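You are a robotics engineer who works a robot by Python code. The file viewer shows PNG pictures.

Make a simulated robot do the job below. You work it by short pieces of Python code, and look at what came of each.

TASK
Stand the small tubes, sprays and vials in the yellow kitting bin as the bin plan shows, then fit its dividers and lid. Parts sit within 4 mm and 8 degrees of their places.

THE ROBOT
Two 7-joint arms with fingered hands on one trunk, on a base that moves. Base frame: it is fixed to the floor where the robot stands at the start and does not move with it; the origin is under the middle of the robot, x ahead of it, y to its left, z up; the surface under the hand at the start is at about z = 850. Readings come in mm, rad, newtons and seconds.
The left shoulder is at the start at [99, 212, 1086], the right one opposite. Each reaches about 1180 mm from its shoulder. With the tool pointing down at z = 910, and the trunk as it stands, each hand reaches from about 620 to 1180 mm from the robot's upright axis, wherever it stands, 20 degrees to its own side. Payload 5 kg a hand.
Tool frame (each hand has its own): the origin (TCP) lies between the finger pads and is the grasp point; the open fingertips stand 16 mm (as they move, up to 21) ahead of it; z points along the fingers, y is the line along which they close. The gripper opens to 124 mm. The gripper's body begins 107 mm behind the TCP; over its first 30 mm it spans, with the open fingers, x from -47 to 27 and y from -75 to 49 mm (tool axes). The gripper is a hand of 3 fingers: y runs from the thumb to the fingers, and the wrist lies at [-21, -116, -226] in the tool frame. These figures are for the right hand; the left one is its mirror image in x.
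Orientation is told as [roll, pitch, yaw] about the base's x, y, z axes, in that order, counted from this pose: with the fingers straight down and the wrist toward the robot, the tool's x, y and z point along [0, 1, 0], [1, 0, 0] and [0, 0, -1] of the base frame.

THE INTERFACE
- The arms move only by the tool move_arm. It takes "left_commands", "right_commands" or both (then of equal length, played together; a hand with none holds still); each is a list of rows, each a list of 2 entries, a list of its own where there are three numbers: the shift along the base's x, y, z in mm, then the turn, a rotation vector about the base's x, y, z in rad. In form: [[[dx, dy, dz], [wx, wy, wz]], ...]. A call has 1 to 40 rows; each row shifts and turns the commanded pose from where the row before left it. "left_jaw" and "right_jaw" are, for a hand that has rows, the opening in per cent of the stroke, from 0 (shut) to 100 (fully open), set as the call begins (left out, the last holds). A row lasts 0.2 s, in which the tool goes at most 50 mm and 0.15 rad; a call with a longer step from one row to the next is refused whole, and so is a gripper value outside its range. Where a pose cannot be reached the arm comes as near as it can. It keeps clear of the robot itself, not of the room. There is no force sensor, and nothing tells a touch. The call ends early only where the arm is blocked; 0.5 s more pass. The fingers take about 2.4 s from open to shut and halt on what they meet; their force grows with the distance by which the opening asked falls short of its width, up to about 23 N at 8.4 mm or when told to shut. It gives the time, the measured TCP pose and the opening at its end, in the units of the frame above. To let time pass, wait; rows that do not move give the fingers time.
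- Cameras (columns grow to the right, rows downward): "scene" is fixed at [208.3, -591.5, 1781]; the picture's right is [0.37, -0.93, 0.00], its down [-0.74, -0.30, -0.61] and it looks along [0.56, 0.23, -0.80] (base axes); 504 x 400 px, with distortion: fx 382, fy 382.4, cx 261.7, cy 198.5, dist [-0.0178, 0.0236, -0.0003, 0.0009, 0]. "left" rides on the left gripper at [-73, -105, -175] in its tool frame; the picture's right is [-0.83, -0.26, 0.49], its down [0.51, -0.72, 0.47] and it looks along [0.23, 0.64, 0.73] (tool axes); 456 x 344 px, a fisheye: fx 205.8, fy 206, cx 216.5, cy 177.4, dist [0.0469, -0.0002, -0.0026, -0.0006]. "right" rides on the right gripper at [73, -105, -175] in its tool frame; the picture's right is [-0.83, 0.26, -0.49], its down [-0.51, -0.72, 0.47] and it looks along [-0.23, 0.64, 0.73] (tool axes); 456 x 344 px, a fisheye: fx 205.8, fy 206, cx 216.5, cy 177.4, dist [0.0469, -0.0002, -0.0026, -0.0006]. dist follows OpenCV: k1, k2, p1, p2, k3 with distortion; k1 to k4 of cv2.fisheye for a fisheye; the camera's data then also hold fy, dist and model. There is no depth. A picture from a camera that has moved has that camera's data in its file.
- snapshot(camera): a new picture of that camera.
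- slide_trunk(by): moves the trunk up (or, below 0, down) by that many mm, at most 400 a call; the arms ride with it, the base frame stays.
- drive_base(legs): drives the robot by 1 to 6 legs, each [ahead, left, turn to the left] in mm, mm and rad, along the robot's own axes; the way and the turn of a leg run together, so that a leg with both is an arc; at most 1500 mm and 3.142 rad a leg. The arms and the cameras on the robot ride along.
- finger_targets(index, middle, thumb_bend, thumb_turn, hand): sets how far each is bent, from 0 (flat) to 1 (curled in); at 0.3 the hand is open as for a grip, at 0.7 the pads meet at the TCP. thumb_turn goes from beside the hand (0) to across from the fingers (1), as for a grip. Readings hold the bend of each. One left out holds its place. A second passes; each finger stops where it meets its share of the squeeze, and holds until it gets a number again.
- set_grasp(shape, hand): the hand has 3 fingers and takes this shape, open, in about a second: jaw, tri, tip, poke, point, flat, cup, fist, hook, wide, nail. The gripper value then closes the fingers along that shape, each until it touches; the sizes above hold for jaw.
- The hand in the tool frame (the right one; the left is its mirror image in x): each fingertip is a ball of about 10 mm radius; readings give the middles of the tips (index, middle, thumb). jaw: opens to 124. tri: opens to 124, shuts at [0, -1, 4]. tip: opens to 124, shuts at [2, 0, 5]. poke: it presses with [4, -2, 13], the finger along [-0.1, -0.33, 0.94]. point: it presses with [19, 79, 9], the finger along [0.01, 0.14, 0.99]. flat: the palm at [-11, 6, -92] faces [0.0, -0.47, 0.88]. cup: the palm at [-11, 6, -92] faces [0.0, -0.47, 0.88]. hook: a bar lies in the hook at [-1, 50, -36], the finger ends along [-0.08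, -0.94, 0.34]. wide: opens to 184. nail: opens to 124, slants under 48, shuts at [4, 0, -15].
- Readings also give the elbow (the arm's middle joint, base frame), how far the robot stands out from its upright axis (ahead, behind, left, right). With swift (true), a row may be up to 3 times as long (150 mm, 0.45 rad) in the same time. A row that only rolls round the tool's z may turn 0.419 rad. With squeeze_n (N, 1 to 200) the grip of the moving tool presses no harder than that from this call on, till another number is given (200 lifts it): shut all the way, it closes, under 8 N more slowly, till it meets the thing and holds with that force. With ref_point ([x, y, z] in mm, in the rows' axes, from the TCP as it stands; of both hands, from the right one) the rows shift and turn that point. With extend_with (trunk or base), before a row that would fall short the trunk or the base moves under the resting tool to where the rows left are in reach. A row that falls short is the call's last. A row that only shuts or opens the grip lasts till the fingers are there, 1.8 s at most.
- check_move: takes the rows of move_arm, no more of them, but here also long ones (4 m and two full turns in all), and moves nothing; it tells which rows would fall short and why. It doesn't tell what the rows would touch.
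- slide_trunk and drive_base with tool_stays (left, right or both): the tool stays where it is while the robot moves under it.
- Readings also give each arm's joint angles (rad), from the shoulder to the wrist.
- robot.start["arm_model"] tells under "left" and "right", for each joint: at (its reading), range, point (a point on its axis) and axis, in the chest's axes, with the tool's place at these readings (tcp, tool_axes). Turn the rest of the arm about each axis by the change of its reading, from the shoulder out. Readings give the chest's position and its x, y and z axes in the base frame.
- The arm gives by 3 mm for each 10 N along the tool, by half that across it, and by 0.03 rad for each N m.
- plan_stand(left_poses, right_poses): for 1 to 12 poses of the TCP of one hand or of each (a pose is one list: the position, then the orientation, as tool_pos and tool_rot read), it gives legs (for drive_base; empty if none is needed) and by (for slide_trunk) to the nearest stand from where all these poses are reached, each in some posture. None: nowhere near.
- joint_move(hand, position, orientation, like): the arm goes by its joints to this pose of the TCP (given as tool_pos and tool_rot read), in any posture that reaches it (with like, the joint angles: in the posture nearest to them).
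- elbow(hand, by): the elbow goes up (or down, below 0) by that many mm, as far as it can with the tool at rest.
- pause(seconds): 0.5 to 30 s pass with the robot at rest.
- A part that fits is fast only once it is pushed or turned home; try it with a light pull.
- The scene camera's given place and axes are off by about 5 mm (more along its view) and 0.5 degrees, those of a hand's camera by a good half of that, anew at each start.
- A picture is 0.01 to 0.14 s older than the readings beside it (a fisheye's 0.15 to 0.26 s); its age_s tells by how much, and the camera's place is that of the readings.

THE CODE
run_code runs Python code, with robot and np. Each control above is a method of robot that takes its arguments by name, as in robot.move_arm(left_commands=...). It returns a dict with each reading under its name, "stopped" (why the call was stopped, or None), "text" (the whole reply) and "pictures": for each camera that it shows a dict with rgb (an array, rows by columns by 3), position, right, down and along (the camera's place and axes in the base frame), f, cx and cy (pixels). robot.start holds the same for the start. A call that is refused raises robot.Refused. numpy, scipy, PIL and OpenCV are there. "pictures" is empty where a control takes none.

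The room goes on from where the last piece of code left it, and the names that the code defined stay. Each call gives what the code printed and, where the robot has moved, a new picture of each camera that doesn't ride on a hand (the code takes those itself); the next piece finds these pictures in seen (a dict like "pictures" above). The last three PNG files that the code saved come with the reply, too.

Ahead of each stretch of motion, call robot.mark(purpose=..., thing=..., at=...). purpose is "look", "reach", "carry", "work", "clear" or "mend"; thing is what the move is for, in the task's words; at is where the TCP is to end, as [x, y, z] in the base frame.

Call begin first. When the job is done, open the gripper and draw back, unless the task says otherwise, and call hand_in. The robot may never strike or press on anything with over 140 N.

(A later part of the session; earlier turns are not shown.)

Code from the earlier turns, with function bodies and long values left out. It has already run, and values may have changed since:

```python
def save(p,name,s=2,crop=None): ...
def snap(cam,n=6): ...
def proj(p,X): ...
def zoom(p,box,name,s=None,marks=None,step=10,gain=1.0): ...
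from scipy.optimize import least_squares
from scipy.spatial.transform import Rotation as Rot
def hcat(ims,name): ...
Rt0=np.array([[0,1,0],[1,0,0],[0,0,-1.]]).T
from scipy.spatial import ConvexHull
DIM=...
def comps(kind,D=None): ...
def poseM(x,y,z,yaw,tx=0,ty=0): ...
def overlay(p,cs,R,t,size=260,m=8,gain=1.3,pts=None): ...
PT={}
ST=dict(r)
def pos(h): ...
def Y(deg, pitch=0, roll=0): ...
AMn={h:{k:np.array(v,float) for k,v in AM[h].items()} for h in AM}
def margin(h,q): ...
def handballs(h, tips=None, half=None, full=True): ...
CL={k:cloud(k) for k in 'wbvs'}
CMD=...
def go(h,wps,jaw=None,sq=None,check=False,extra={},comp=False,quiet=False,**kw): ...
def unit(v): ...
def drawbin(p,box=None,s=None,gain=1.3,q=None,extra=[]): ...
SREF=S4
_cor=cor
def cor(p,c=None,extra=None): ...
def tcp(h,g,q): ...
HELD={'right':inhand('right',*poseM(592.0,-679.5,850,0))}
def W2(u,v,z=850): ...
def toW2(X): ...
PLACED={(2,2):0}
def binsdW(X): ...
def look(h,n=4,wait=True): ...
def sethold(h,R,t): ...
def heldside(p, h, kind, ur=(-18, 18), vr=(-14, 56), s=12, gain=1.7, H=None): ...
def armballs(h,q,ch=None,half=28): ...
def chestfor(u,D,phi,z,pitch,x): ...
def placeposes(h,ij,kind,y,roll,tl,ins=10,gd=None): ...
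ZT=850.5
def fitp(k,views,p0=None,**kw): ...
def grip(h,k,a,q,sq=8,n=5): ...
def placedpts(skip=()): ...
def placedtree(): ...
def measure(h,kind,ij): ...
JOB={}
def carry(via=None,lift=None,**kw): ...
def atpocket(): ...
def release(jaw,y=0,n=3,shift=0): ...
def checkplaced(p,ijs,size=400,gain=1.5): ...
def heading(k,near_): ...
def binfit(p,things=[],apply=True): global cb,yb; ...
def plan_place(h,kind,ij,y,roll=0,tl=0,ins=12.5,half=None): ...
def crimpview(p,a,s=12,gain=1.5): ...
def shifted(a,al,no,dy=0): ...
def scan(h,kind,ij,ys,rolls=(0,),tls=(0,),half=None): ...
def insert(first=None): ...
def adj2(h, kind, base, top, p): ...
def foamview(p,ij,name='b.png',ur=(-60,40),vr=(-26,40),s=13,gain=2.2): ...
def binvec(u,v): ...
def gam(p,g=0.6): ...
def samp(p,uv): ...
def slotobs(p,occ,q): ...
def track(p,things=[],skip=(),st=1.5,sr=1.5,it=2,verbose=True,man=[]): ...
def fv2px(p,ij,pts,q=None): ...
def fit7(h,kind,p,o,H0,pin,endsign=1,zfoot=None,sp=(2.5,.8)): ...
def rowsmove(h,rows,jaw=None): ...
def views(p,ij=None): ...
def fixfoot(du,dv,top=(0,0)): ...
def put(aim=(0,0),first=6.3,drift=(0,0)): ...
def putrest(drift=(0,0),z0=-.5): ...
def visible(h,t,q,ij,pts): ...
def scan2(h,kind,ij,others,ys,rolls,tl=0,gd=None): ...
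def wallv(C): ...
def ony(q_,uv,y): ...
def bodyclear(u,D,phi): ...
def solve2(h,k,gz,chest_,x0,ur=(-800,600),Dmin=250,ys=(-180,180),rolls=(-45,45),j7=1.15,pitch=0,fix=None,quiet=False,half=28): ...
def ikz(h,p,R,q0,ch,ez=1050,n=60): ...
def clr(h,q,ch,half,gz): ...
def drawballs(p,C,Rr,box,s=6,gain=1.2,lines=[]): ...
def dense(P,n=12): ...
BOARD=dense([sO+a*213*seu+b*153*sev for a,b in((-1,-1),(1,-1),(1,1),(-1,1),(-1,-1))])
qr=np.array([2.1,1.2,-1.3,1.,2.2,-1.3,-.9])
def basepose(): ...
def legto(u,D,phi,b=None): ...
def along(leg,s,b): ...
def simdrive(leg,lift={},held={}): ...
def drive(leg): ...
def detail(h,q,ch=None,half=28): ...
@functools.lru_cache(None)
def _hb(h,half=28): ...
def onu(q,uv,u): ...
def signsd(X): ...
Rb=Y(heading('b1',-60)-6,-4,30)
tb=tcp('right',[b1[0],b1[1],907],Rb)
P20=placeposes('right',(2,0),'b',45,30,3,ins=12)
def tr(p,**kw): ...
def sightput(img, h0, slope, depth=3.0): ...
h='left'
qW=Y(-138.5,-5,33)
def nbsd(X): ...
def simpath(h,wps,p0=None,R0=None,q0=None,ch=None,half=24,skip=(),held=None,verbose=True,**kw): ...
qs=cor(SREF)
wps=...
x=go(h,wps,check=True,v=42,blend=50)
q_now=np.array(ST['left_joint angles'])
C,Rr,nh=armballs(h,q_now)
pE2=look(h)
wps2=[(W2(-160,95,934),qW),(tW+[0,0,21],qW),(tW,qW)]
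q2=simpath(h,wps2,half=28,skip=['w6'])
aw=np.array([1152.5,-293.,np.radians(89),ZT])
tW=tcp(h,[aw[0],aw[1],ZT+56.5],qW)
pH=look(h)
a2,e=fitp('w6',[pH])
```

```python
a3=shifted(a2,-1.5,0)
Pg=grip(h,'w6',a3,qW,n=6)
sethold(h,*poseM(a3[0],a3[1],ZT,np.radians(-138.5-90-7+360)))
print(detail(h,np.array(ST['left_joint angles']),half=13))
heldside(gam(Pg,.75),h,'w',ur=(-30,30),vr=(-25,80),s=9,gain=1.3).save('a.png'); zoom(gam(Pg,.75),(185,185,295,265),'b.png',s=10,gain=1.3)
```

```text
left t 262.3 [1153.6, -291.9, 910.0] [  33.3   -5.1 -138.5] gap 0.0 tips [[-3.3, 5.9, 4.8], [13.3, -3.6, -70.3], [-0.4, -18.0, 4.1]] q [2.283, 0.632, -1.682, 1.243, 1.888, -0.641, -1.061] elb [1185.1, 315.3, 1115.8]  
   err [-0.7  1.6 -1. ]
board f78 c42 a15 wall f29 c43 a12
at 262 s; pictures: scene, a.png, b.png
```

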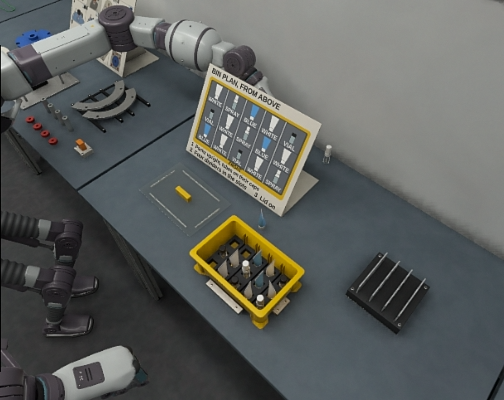

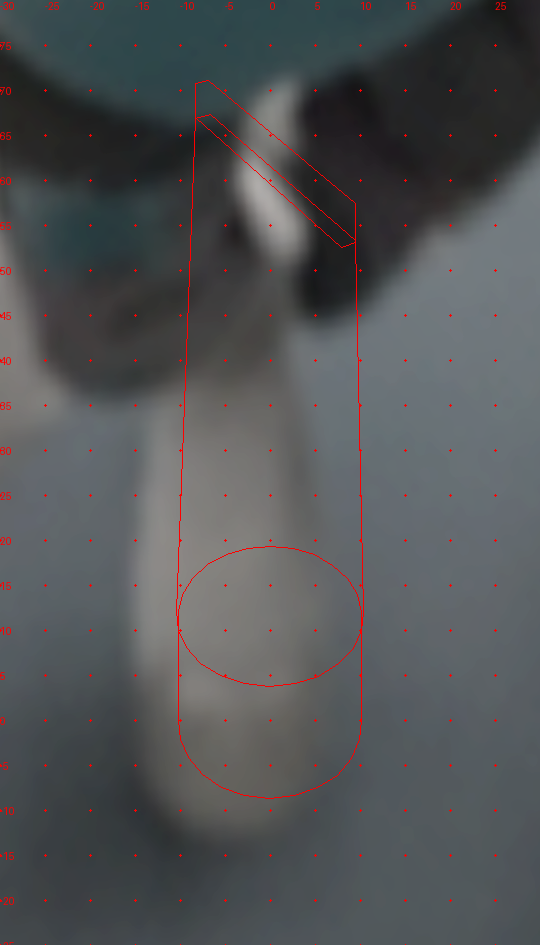

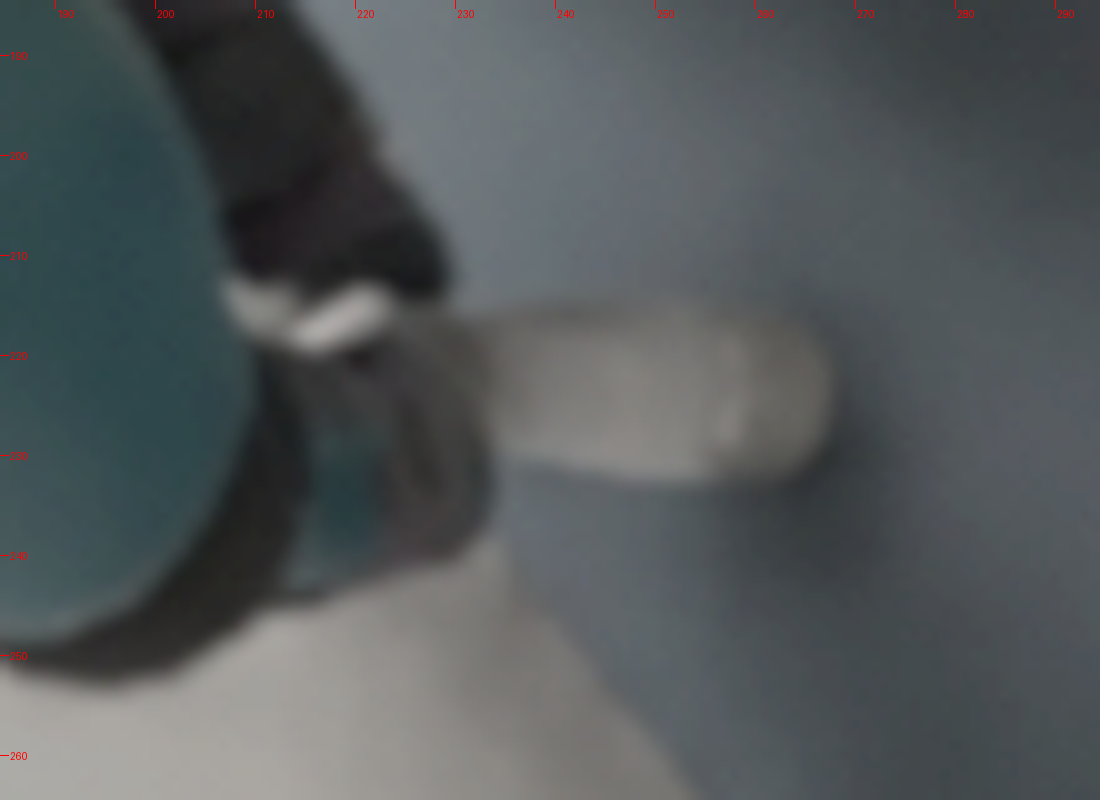

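```python
def fit8(h,kind,p,o,H0,pin,endsign=1,zw=None,hg=None,sp=(3,.8)):
    # as fit7; zw: (world height of the lowest rim point, sd); hg: (height of the pinch along the axis, sd)
    q=_cor(p); Rt=p['tool'][1].as_matrix()@Rt0; R0_=Rt@H0[0]; t0_=p['tool'][0]+Rt@H0[1]; P=np.vstack(comps(kind)); g=p['tool'][0]+Rt@pin; D=DIM['tube']
    def pose(x): L=Rot.from_rotvec(np.radians(x[3:])).as_matrix(); return L@R0_,g+x[:3]+L@(t0_-g)
    def f(x):
        R,t=pose(x); e=ConvexHull(proj(q,P@R.T+t)).equations; r=[np.max(np.array(o['out'])@e[:,:2].T+e[:,2],1)/.4]
        E=proj(q,np.array([[endsign*(D['W']-.5),0,D['H']-.8],[-endsign*D['W'],0,D['H']-.8]])@R.T+t); d=unit(E[1]-E[0])
        if 'end' in o: r.append((E[0]-o['end'])/.7)
        if 'line' in o: r.append((o['line']-E[0])@[-d[1],d[0]]/.4)
        l=R.T@(g-t); r.append(l[:2]/sp); r.append(x[3:]/20)
        if zw is not None: r.append([(t[2]-10*np.hypot(R[0,2],R[1,2])-zw[0])/zw[1]])
        if hg is not None: r.append([(l[2]-hg[0])/hg[1]])
        return np.concatenate(r)
    s=least_squares(f,np.zeros(6)); R,t=pose(s.x); H=(Rt.T@R,Rt.T@(t-p['tool'][0]))
    print('res',s.fun.round(1),'\n foot',H[1].round(1),'world axis',R[:,2].round(3),'x in tool',H[0][:,0].round(2),'grip',(R.T@(g-t)).round(1)); return H
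px=lambda L,o=(185,185),s=10: np.array(L,float)/s+o-.5
o=dict(out=px([(700,304),(780,314),(820,347),(835,390),(823,440),(790,470),(740,480),(690,481)]),end=px([(385,299)])[0],line=px([(360,310),(330,325),(305,338)]))
pin=(Pg['tips'][0]+Pg['tips'][2])/2; print(pin,HELD[h][0][:,0])
es=1 if HELD[h][0][0,0]<0 else -1
H=fit8(h,'w',Pg,o,HELD[h],pin,endsign=es,zw=(ZT,.7))
heldside(gam(Pg,.75),h,'w',ur=(-30,30),vr=(-25,80),s=9,gain=1.3,H=H).save('a.png')
```

```text
[-1.85 -6.05  4.45] [-0.82384599 -0.12067616 -0.5538186 ]
res [-0.9 -0.2 -0.6  1.1  0.5 -1.5 -0.5  0.5 -0.3 -0.3 -0.1  0.2  0.4 -0.7 -0.3 -0.1 -0.1 -0.5 -0.2] 
 foot [-32.1 -11.9  50. ] world axis [-0.031  0.019  0.999] x in tool [-0.8  -0.3  -0.52] grip [-2.2 -0.2 55. ]
at 262 s; pictures: a.png
```

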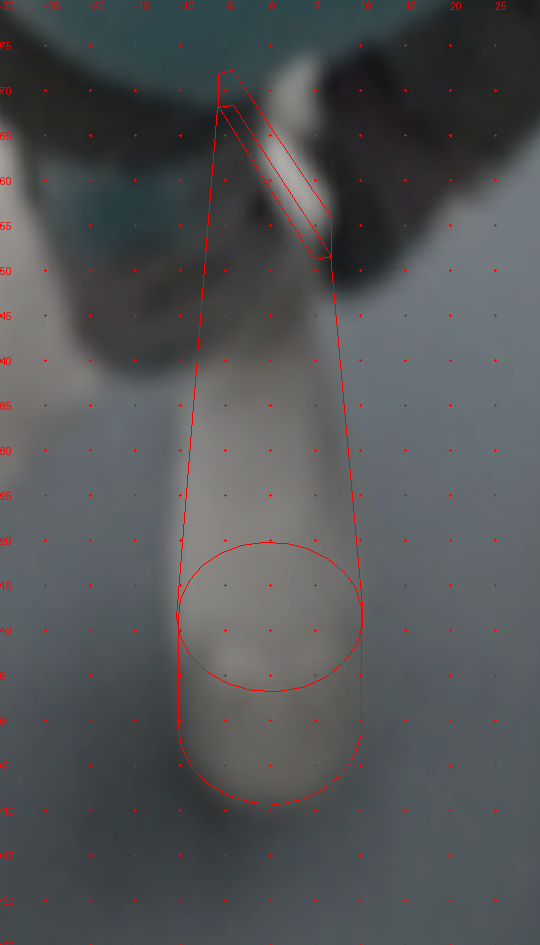

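```python
HELD[h]=H
t,q,ax=plan_place(h,'w',(0,0),-42,roll=33,tl=3); P00=(t,q); print(q.as_euler('xyz',degrees=True).round(1),visible(h,t+ax*15,q,(0,0),placedtree().data))
Rs=Y(71,0,-22); ts=tcp('right',[PT['s2'][0],PT['s2'][1],912],Rs); P01=placeposes('right',(0,1),'s',85,-22,0,ins=12)
Rb2=Y(heading('b1',-60)+20,-4,30); 
for u,D,phi in [(87,571,0),(200,540,5),(300,500,15),(350,490,12),(420,480,12),(300,480,5)]:
    ch=chestfor(u,D,phi,1099,36,82); o=[]
    for hh,(t,R),q0 in(('left',P00,[2.1,0,-1.3,1.4,1,-1.5,.5]),('right',(tb,Rb),[2,1.2,-1.2,1.6,1,-1,1.5]),('right',(tb,Rb2),[2,1.2,-1.2,1.6,1,-1,1.5]),('right',P20,[2,1.2,-1.2,1.9,1.8,-1,0]),('right',(ts,Rs),qr),('right',P01,[1.9,1.4,-1.2,1.96,2.15,-1.2,-.2])):
        q,e,pts=ikz(hh,t,R,np.array(q0,float),ch,ez=1100,n=100); o.append('e%d m%.2f(j%d) j7 %.1f |'%(e,margin(hh,q),1+np.argmin(np.minimum(q-AMn[hh]['range'][:,0],AMn[hh]['range'][:,1]-q)),q[6]))
    print((u,D,phi),*o)
```

```text
tilt 3.0 bin (np.float64(0.8), array([-2., 14.,  4.])) parts 17.4
[ 34.2  -5.8 -62.7] 5
(87, 571, 0) e0 m0.42(j2) j7 0.6 | e0 m0.41(j4) j7 2.3 | e0 m0.44(j4) j7 1.8 | e0 m0.46(j4) j7 0.2 | e82 m0.00(j4) j7 -1.8 | e0 m0.42(j4) j7 -0.6 |
(200, 540, 5) e0 m0.57(j2) j7 0.5 | e0 m0.32(j6) j7 2.4 | e0 m0.36(j4) j7 2.0 | e0 m0.33(j4) j7 0.5 | e6 m0.14(j4) j7 -1.6 | e0 m0.31(j4) j7 -0.3 |
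(300, 500, 15) e0 m0.54(j4) j7 0.4 | e0 m0.16(j6) j7 2.6 | e0 m0.26(j4) j7 2.2 | e0 m0.19(j4) j7 0.9 | e0 m0.74(j1) j7 -1.2 | e0 m0.19(j4) j7 0.0 |
(350, 490, 12) e0 m0.47(j4) j7 0.4 | e0 m0.12(j6) j7 2.6 | e0 m0.32(j4) j7 2.2 | e0 m0.22(j4) j7 1.0 | e0 m0.67(j4) j7 -1.2 | e0 m0.23(j4) j7 0.1 |
(420, 480, 12) e0 m0.45(j4) j7 0.3 | e0 m0.08(j6) j7 2.7 | e0 m0.39(j4) j7 2.3 | e0 m0.27(j4) j7 1.2 | e0 m0.58(j4) j7 -1.2 | e0 m0.29(j4) j7 0.2 |
(300, 480, 5) e0 m0.38(j4) j7 0.5 | e0 m0.14(j6) j7 2.6 | e0 m0.30(j4) j7 2.2 | e0 m0.22(j4) j7 1.0 | e0 m0.67(j4) j7 -1.2 | e0 m0.22(j4) j7 0.1 |
at 262 s; pictures: none, as the robot has not moved
```

```python
p0=CMD[h][0]; w0=toW2([p0])[0]; qT=Y(-135,-5,33)
wps=[(W2(w0[0]-4,w0[1]-1,w0[2]+20),qW),(W2(-235,88,936),qW),(W2(-325,30,965),qW),(W2(-345,-130,1005),qT),(W2(-190,-270,1030),qT)]
q3=simpath(h,wps,half=15,held='w',blend=24)
robot.mark(purpose='carry',thing='white tube',at=P00[0].tolist())
x=go(h,wps,check=True,v=38,blend=24,ease=(.3,.5,.7,.85)); assert 'every row' in x['text']
go(h,wps,v=38,blend=24,ease=(.3,.5,.7,.85))
leg=legto(410,485,12); print(leg); simdrive(leg,held={'left':'w'})
p1=look(h,wait=False); hcat([heldside(gam(x_,.75),h,'w',ur=(-25,25),vr=(-25,80),s=9,gain=1.3) for x_ in (Pg,p1)],'a.png')
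```

```text
{'sign': (16.0, 0.0), 'wall': (12.0, 0.0), 'bin': (287.0, 0.98), 'things': (20.0, 0.0), 'placed': (337.0, 0.98), 'nb': (50.0, 0.27), 'held': (33.0, 0.0), 'margin': (0.18, 0.83), '-err': (-0.0, 0.19)} q [ 2.39  0.85 -1.42  2.3   1.18 -1.06  0.14] cam (-16, 106) elb [1222.  419. 1154.]
21 every row is in reach
left t 266.9 [863.0, -25.6, 1031.5] [  33.1   -4.9 -134.8] gap 0.0 tips [[-4.3, 4.6, 4.1], [13.1, -2.6, -71.0], [-1.0, -17.7, 3.7]] q [2.583, 0.853, -1.641, 2.306, 1.196, -0.935, 0.206] elb [1215.9, 436.3, 1210.8]  
   err [-1.   1.6  1.5] [ 0.01 -0.09  0.25]
[-173.0, -1084.2, 1.2594]
0.0 u -593 D 260 phi -60 legs 104 left sign 135 bin 278 things 136 wall 180 low 970 right sign 570 bin 263 things 486 wall 824 low 1005
0.12 u -494 D 356 phi -51 legs 140 left sign 170 bin 264 things 170 wall 308 low 970 right sign 552 bin 226 things 447 wall 784 low 1005
0.25 u -382 D 435 phi -42 legs 191 left sign 202 bin 245 things 203 wall 433 low 970 right sign 534 bin 192 things 389 wall 732 low 1005
0.38 u -259 D 495 phi -33 legs 263 left sign 232 bin 222 things 233 wall 506 low 970 right sign 517 bin 179 things 331 wall 666 low 1005
0.5 u -128 D 536 phi -24 legs 330 left sign 258 bin 195 things 259 wall 532 low 970 right sign 501 bin 194 things 265 wall 592 low 1005
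0.62 u 6 D 555 phi -15 legs 395 left sign 280 bin 167 things 281 wall 551 low 970 right sign 485 bin 226 things 195 wall 511 low 1005
0.75 u 144 D 553 phi -6 legs 466 left sign 298 bin 137 things 276 wall 565 low 970 right sign 466 bin 250 things 127 wall 426 low 1005
0.88 u 279 D 529 phi 2 legs 537 left sign 310 bin 100 things 263 wall 574 low 970 right sign 446 bin 266 things 89 wall 338 low 1005
1.0 u 408 D 485 phi 11 legs 608 left sign 316 bin 66 things 248 wall 576 low 970 right sign 424 bin 293 things 88 wall 249 low 1005
at 267 s; pictures: scene, a.png
```

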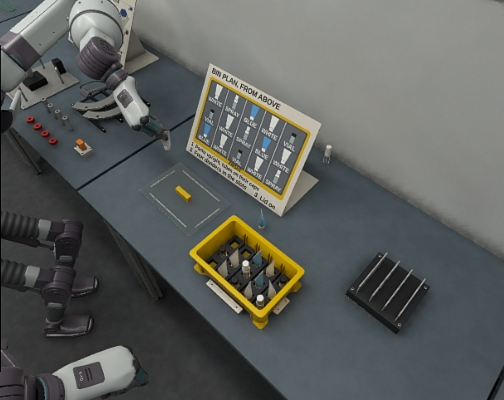

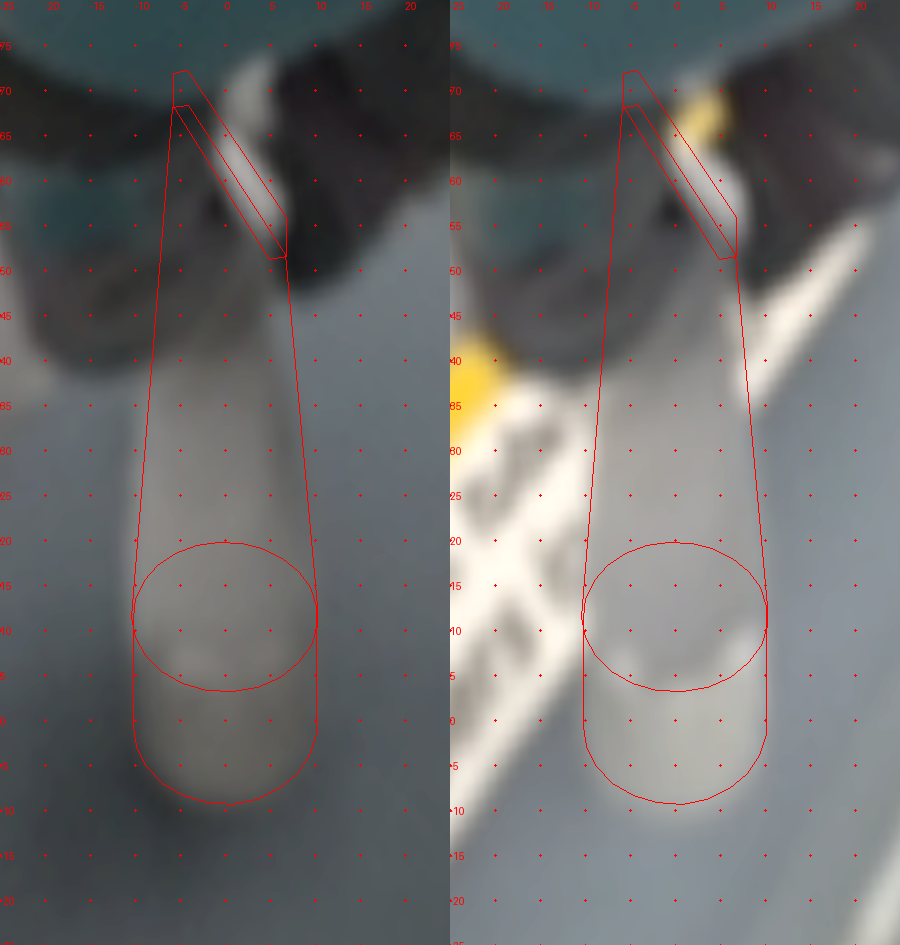

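```python
adj2(h,'w',(0,-.8),(1,0),p1)
drive(leg)
p2=look(h); hcat([heldside(gam(x_,.75),h,'w',ur=(-25,25),vr=(-25,80),s=9,gain=1.3) for x_ in (p1,p2)],'a.png'); print(ST['left_fingertips'])
ps=snap('scene'); binfit(ps,placedpts(),apply=False)
def actual(h,t,q,tips):
    C,Rr=handballs(h,tips=tips); X=C@(q.as_matrix()@Rt0).T+t; d=binsdW(X)-Rr; T_=CL[JOB['kind']]@(q.as_matrix()@Rt0@HELD[h][0]).T+t+q.as_matrix()@Rt0@HELD[h][1]; T_=T_[T_[:,2]>872]
    return 'hand-bin %.1f at %s parts %.1f | part-bin %.1f'%(d.min(),C[d.argmin()].round(),(placedtree().query(X)[0]-Rr).min(),binsdW(T_).min())
tips=np.array(ST['left_fingertips']); topen=np.array([[-3,14.5,5],[0,0,0],[0,-15.5,3.5]])
for y in (-46,-40,-34):
  for tl in (0,3):
    t,q,ax=plan_place(h,'w',(0,0),y,roll=33,tl=tl); print('   ',y,tl,'vis',visible(h,t+ax*15,q,(0,0),placedtree().data),actual(h,t,q,tips),'|| open',actual(h,t+q.apply([-5.5,0,0]),q,topen))
```

```text
foot [-32.7 -12.5  49.6] grip [-3.5 -5.7  1.7] tips mid [-2.6 -6.6  3.9]
time_s: 276.8 None
base [ -35.    -353.9      0.213] expected [ -32.139 -331.791    0.209] u 430 D 480 phi 12.2
left read [ 591.9 -200.8 1030.5] carried along [ 595.5 -203.1 1030. ] [ 0.04 -0.17  0.26]
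right read [ 670.6 -854.1 1018.8] carried along [ 671.  -857.6 1019.5] [ 0.06 -0.1   0.23]
[45.8, -335.2, 1097.1] [[0.7879, 0.1729, -0.591], [-0.2142, 0.9768, 0.0003], [0.5774, 0.1264, 0.8067]]
[[-4.3, 4.6, 4.1], [13.1, -2.6, -71.0], [-1.0, -17.7, 3.7]]
bin [ 623.83 -386.97  -20.48] moved (u,v) [ 0.07 -0.  ] 0 34
tilt 0.0 bin (np.float64(-0.1), array([-2., 14.,  4.])) parts 19.6
    -46 0 vis 5 hand-bin 1.0 at [ -1. -27. -19.] parts 18.8 | part-bin 8.5 || open hand-bin -1.7 at [ -1. -25. -19.] parts 18.1 | part-bin 7.8
tilt 3.0 bin (np.float64(1.8), array([-2., 14.,  4.])) parts 17.7
    -46 3 vis 5 hand-bin 3.4 at [ -1. -27. -19.] parts 16.8 | part-bin 7.9 || open hand-bin 0.7 at [ -1. -25. -19.] parts 16.2 | part-bin 7.2
tilt 0.0 bin (np.float64(-1.6), array([ -2.,  23., -12.])) parts 18.7
    -40 0 vis 6 hand-bin 3.0 at [ -1. -18.   4.] parts 17.8 | part-bin 8.5 || open hand-bin 0.3 at [ -0. -16.   4.] parts 16.9 | part-bin 7.8
tilt 3.0 bin (np.float64(0.5), array([-2., 14.,  4.])) parts 16.9
    -40 3 vis 6 hand-bin 4.8 at [ -1. -18.   4.] parts 15.9 | part-bin 7.9 || open hand-bin 2.1 at [ -0. -16.   4.] parts 15.0 | part-bin 7.2
tilt 0.0 bin (np.float64(-3.8), array([ -2.,  23., -12.])) parts 18.0
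    -34 0 vis 7 hand-bin 2.4 at [ -3.  19. -20.] parts 16.9 | part-bin 8.5 || open hand-bin 0.7 at [ -2.  23. -12.] parts 15.8 | part-bin 7.8
tilt 3.0 bin (np.float64(-1.4), array([ -2.,  23., -12.])) parts 16.3
    -34 3 vis 7 hand-bin 5.0 at [ -2.  15. -12.] parts 15.0 | part-bin 7.9 || open hand-bin 3.1 at [ -2.  23. -12.] parts 13.8 | part-bin 7.2
at 277 s; pictures: scene, a.png
```

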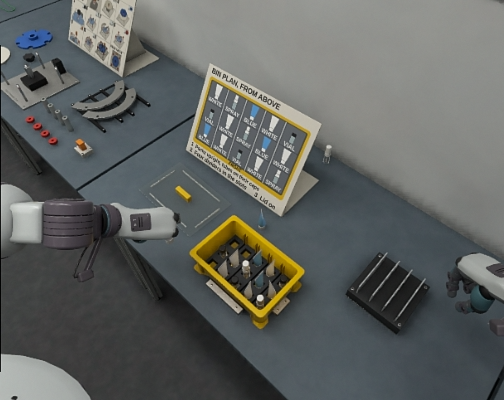

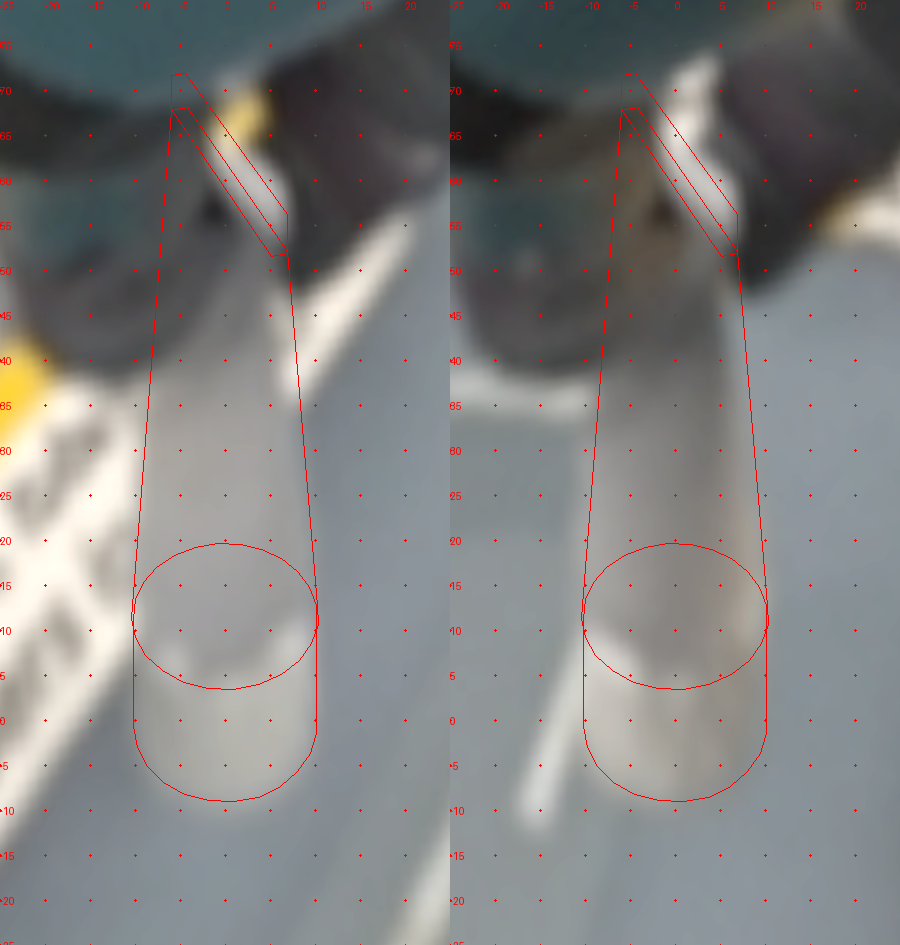

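```python
t,q,ax=plan_place(h,'w',(0,0),-37,roll=33,tl=4.5); JOB['up']=17.5
print(actual(h,t,q,tips),'|| open',actual(h,t+q.apply([-5.5,0,0]),q,topen))
wps=[(t+ax*17.5+[0,0,82],q),(t+ax*17.5,q)]; simpath(h,wps,held='w',half=12); x=go(h,wps,check=True); assert 'every row' in x['text']
p=carry(via=[],v=34); views(p)
```

```text
tilt 4.5 bin (np.float64(0.9), array([ -2.,  23., -12.])) parts 15.7
hand-bin 6.0 at [ -1. -18.   4.] parts 14.5 | part-bin 5.2 || open hand-bin 3.5 at [ -0. -16.   4.] parts 13.5 | part-bin 6.8
{'sign': (160.0, 0.94), 'wall': (445.0, 0.67), 'bin': (5.0, 0.94), 'things': (72.0, 0.94), 'placed': (31.0, 0.94), 'nb': (834.0, 0.94), 'held': (85.0, 0.94), 'margin': (0.22, 0.0), '-err': (-0.0, 0.0)} q [ 2.32  0.49 -1.64  2.09  0.75 -1.04  0.47] cam (-44, 98) elb [ 400.  158. 1135.]
7 every row is in reach
left t 279.8 [691.6, -325.3, 929.6] [ 35.9  -7.3 -58.1] gap 0.0 tips [[-4.3, 4.6, 4.1], [13.1, -2.6, -71.0], [-1.0, -17.7, 3.7]] q [2.389, 0.487, -1.707, 2.091, 0.759, -1.002, 0.524] elb [399.9, 151.9, 1157.3]  
   err [-2.3 -0.7 -2.7] [ 0.11 -0.02 -0.15]
track pk 0 rim 34 slot 8 rms 0.29 tcp [ 692.4 -327.2  929.7] minus cmd [-1.4 -2.6 -2.6] [-0.02  0.03 -0.01]
  slots {-66: [(12, -0.1), (18, -0.2), (24, -0.2)], -22: [(12, 0.1), (18, 0.1), (24, 0.0), (30, -0.0), (36, 0.2)]}
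foot off (u,v,z) [ 2.89 -0.63 -2.58]
foot seen at [2.5 1.9] height 2.4 slope [ 0.41 -1.28] [[-4.3, 4.6, 4.1], [13.1, -2.6, -71.0], [-1.0, -17.7, 3.7]]
at 280 s; pictures: scene, a.png, b.png
```

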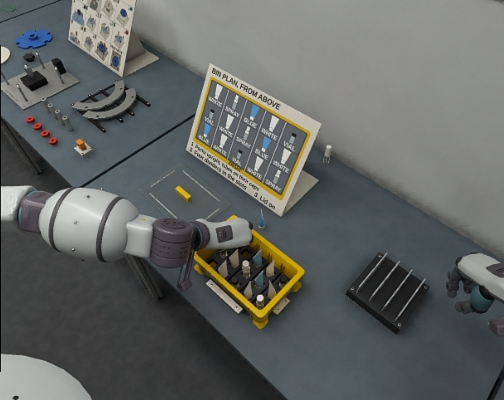

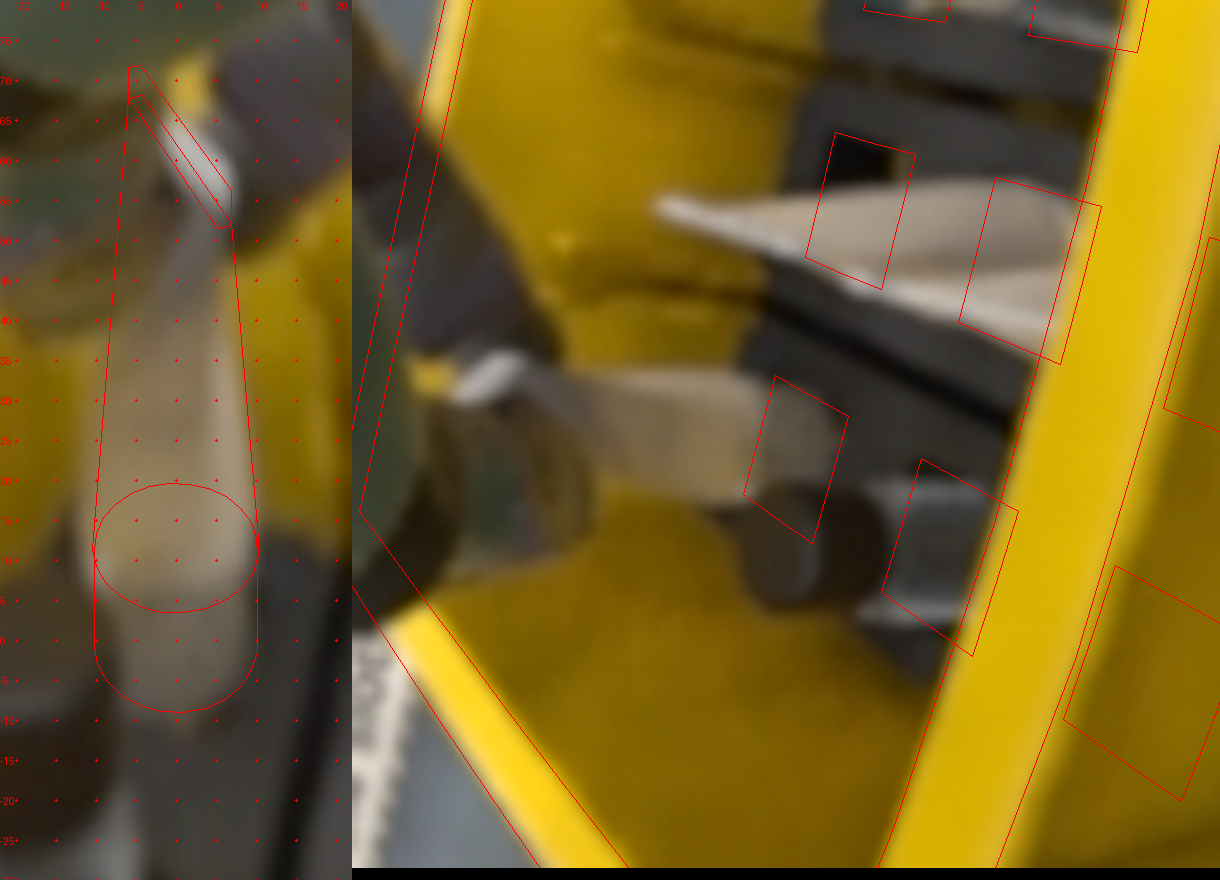

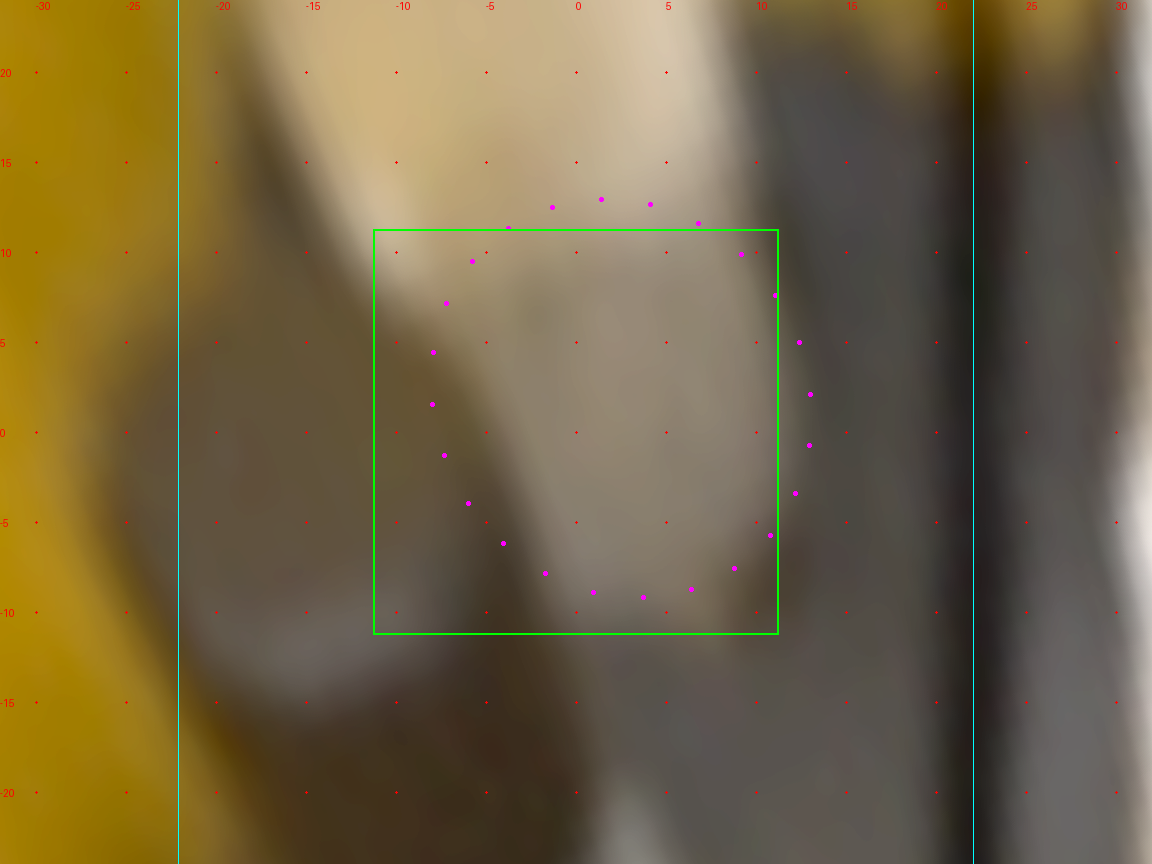

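```python
fixfoot(-.85,-.2,top=(0,0))
rowsmove(h,[binvec(-1.2,.2)+[0,0,-.5],binvec(-1.1,.2)+[0,0,-.4]]); p=atpocket(); views(p); print(pos(h)-CMD[h][0])
zoom(gam(p,.55),(225,195,295,255),'c.png',s=15,step=5,gain=1.35)
```

```text
track pk 0 rim 32 slot 13 rms 0.54 tcp [ 693.3 -325.   929.5] minus cmd [-1.7 -2.4 -1.8] [-0.04  0.01  0.03]
  slots {-66: [(12, -0.1), (18, -0.2), (24, 0.0), (30, -0.1), (36, -0.2), (42, 0.0), (48, 0.5), (54, 0.5)], -22: [(6, 0.1), (12, 0.1), (42, 0.1), (48, 0.1), (54, -0.0)]}
foot off (u,v,z) [-0.3  -0.76 -2.7 ]
foot seen at [-0.6  1.6] height 2.3 slope [ 0.4  -1.28] [[-4.3, 4.6, 4.1], [13.1, -2.6, -71.0], [-1.0, -17.7, 3.7]]
[-1.45126481 -0.70705138 -1.15999169]
at 281 s; pictures: scene, a.png, b.png, c.png
```

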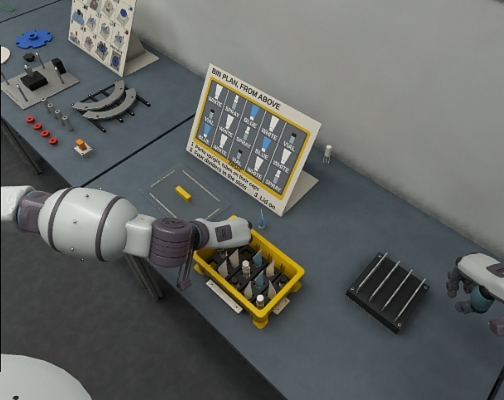

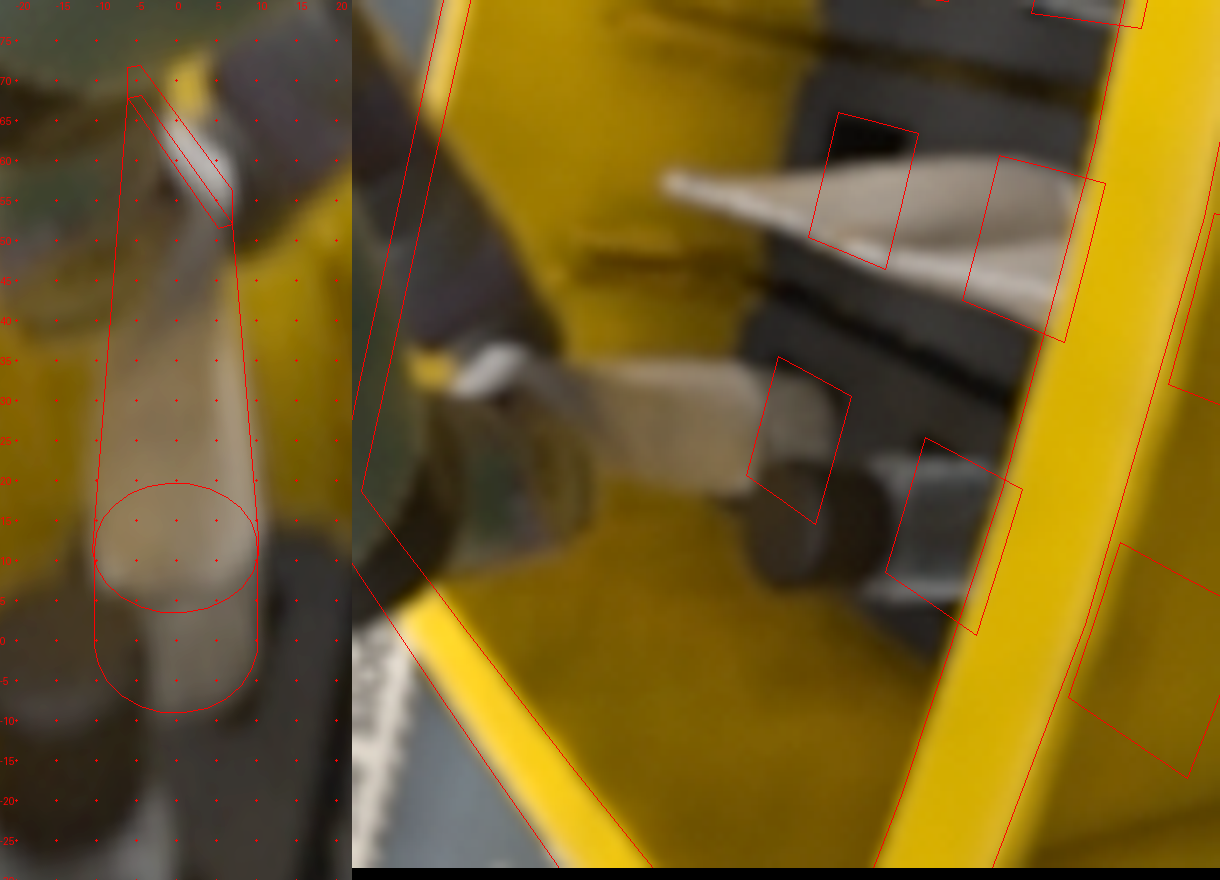

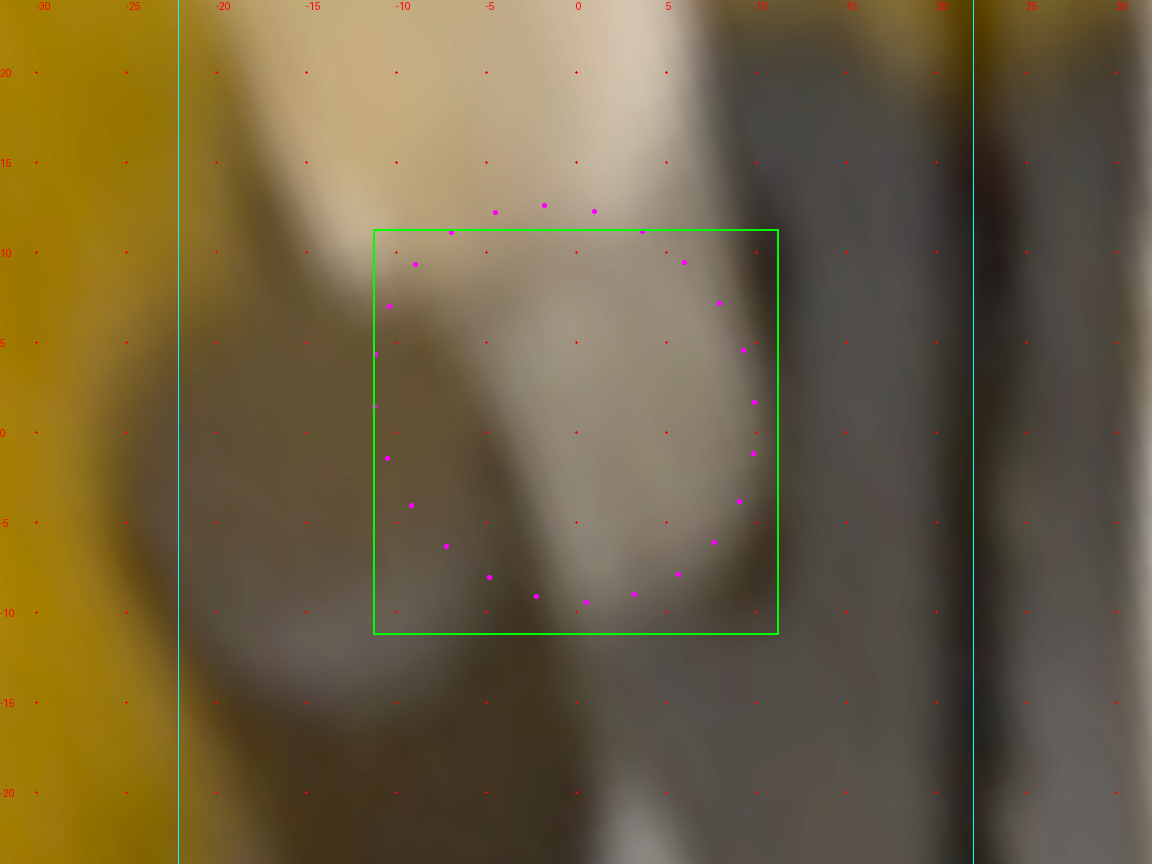

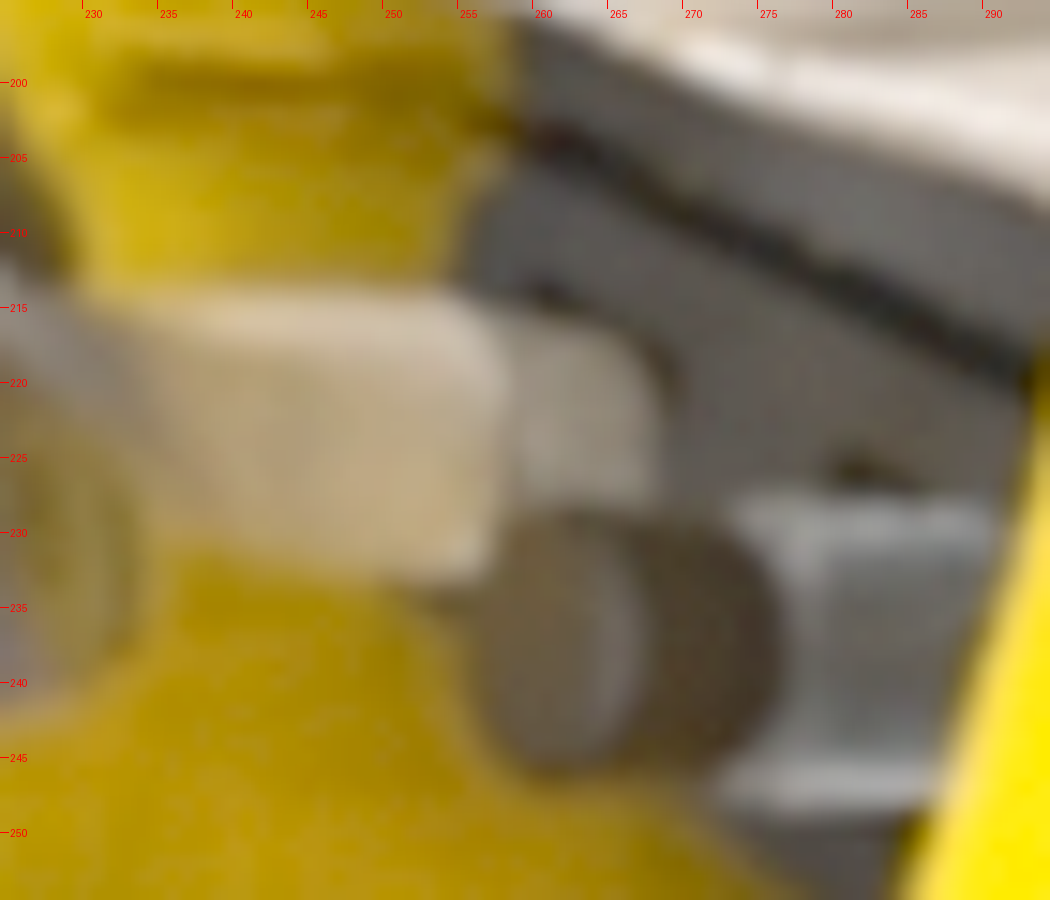

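```python
ax=JOB['ax']; tips0=np.array(ST[h+'_fingertips'])
rowsmove(h,[binvec(-.3,1.5)+[0,0,-.9],binvec(-.1,.85)+[0,0,-1.1],-ax*3.5])
print(pos(h)-CMD[h][0],ST[h+'_fingertips'],ST[h+'_finger_gap'])
p=measure(h,'w',(0,0)); views(p)
```

```text
[-2.64219052 -1.87463906 -0.87078929] [[-4.3, 4.6, 4.1], [13.1, -2.6, -71.0], [-1.0, -17.7, 3.7]] 0.0
track pk 0 rim 27 slot 8 rms 0.39 tcp [ 695.9 -325.5  924.9] minus cmd [-1.8 -2.6 -1. ] [0.01 0.01 0.  ]
  slots {-66: [(12, -0.3), (18, -0.1), (24, -0.1), (30, 0.0), (48, 0.3), (54, 0.1)]}
foot seen at [ 0.8 -1.9] height -2.4 slope [ 0.41 -1.3 ] [[-4.3, 4.6, 4.1], [13.1, -2.6, -71.0], [-1.0, -17.7, 3.7]]
at 283 s; pictures: scene, a.png, b.png
```

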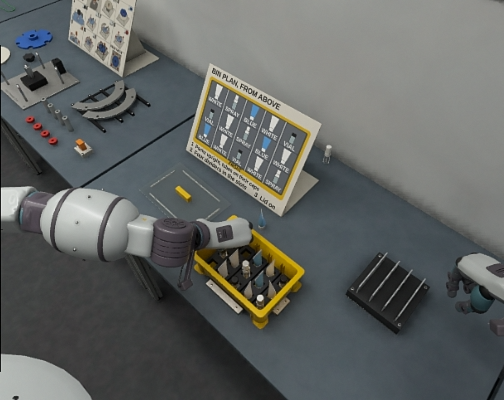

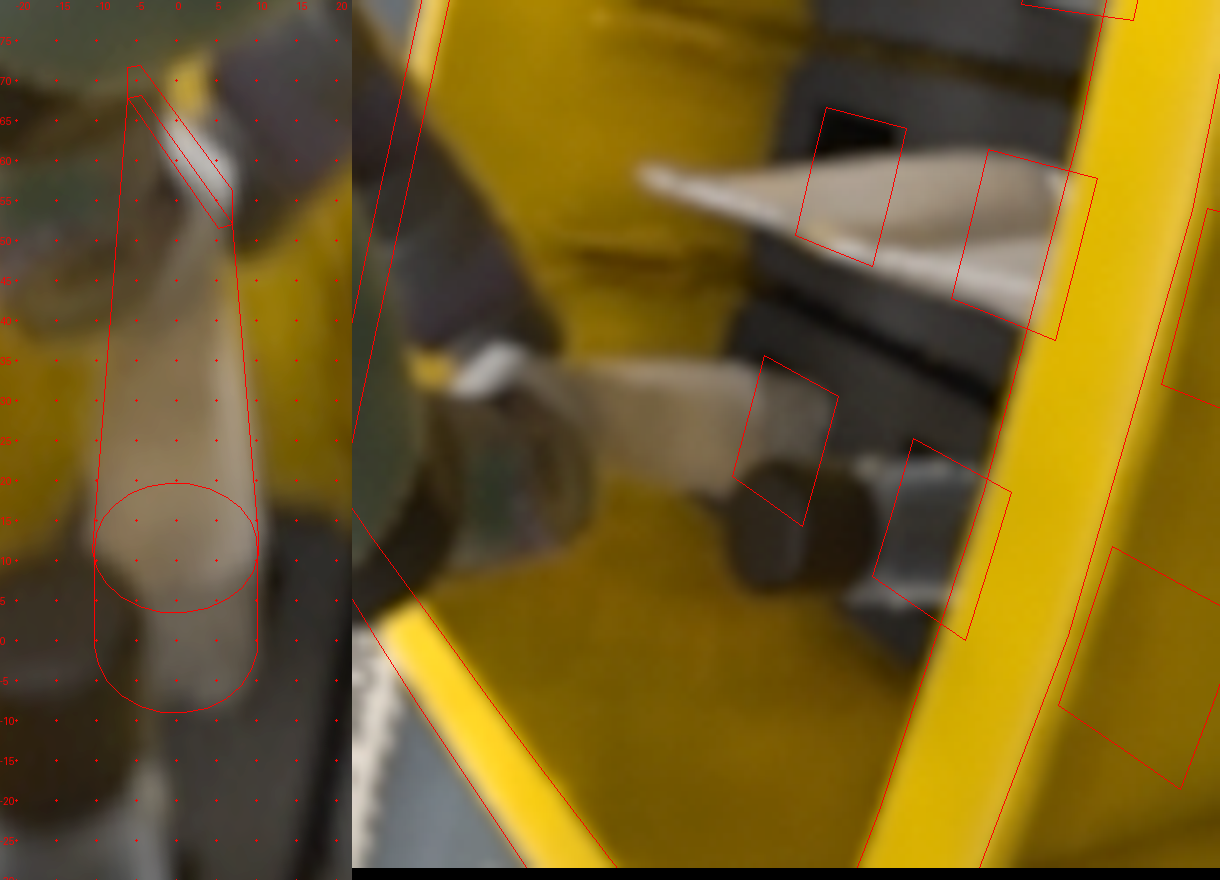

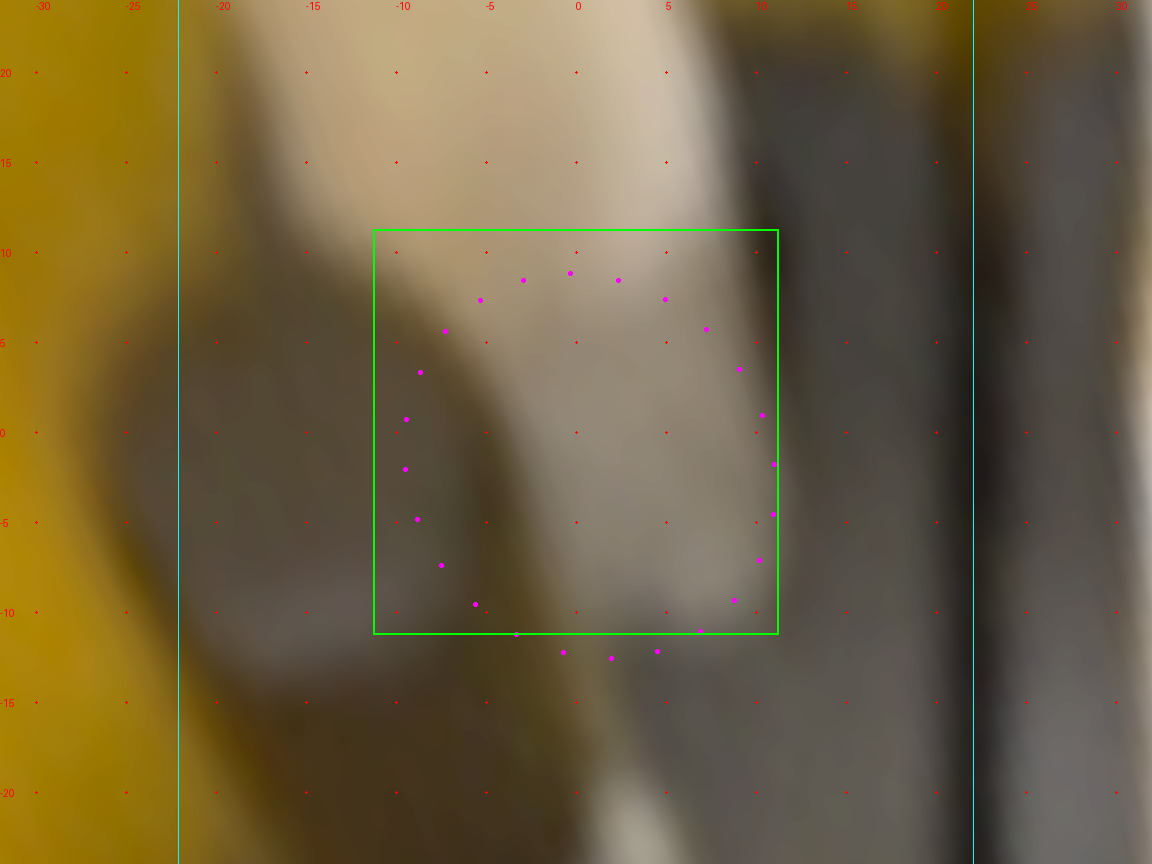

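```python
JOB['rest']=9.8
ok=putrest(drift=(.1,-.5),z0=-1.); assert ok
release(8,y=-55,n=3,shift=-5.3)
p=look(h); tr(p,things=placedpts(),skip=list(PLACED)); checkplaced(p,[(0,0),(1,0),(1,1)],size=420).save('a.png'); drawbin(p).save('b.png')
ps=snap('scene'); binfit(ps,placedpts(),apply=False)
```

```text
after rest: dz 0.2 tips [[-4.3, 4.6, 4.1], [13.1, -2.6, -71.0], [-1.0, -17.7, 3.7]] 0.0
left t 284.9 [694.0, -318.8, 914.7] [ 35.9  -7.2 -58. ] gap 19.6 tips [[-2.7, 14.2, 3.9], [13.7, -3.6, -63.1], [-0.9, -23.4, 3.0]] q [2.374, 0.497, -1.723, 2.093, 0.733, -0.99, 0.527] elb [396.6, 161.8, 1151.7]  
   err [-1.  -0.7 -0.7] None
track pk 0 rim 47 slot 6 rms 0.36 tcp [ 693.3 -319.8  966.9] minus cmd [-1.8 -1.7 -1.1] [-0.03  0.04  0.03]
  slots {-66: [(12, -0.2)], -22: [(18, 0.4), (24, -0.0), (30, 0.1), (36, -0.1), (54, 0.4)]}
bin [ 624.   -387.11  -20.87] moved (u,v) [0.15 0.2 ] 0 26
at 287 s; pictures: scene, a.png, b.png
```

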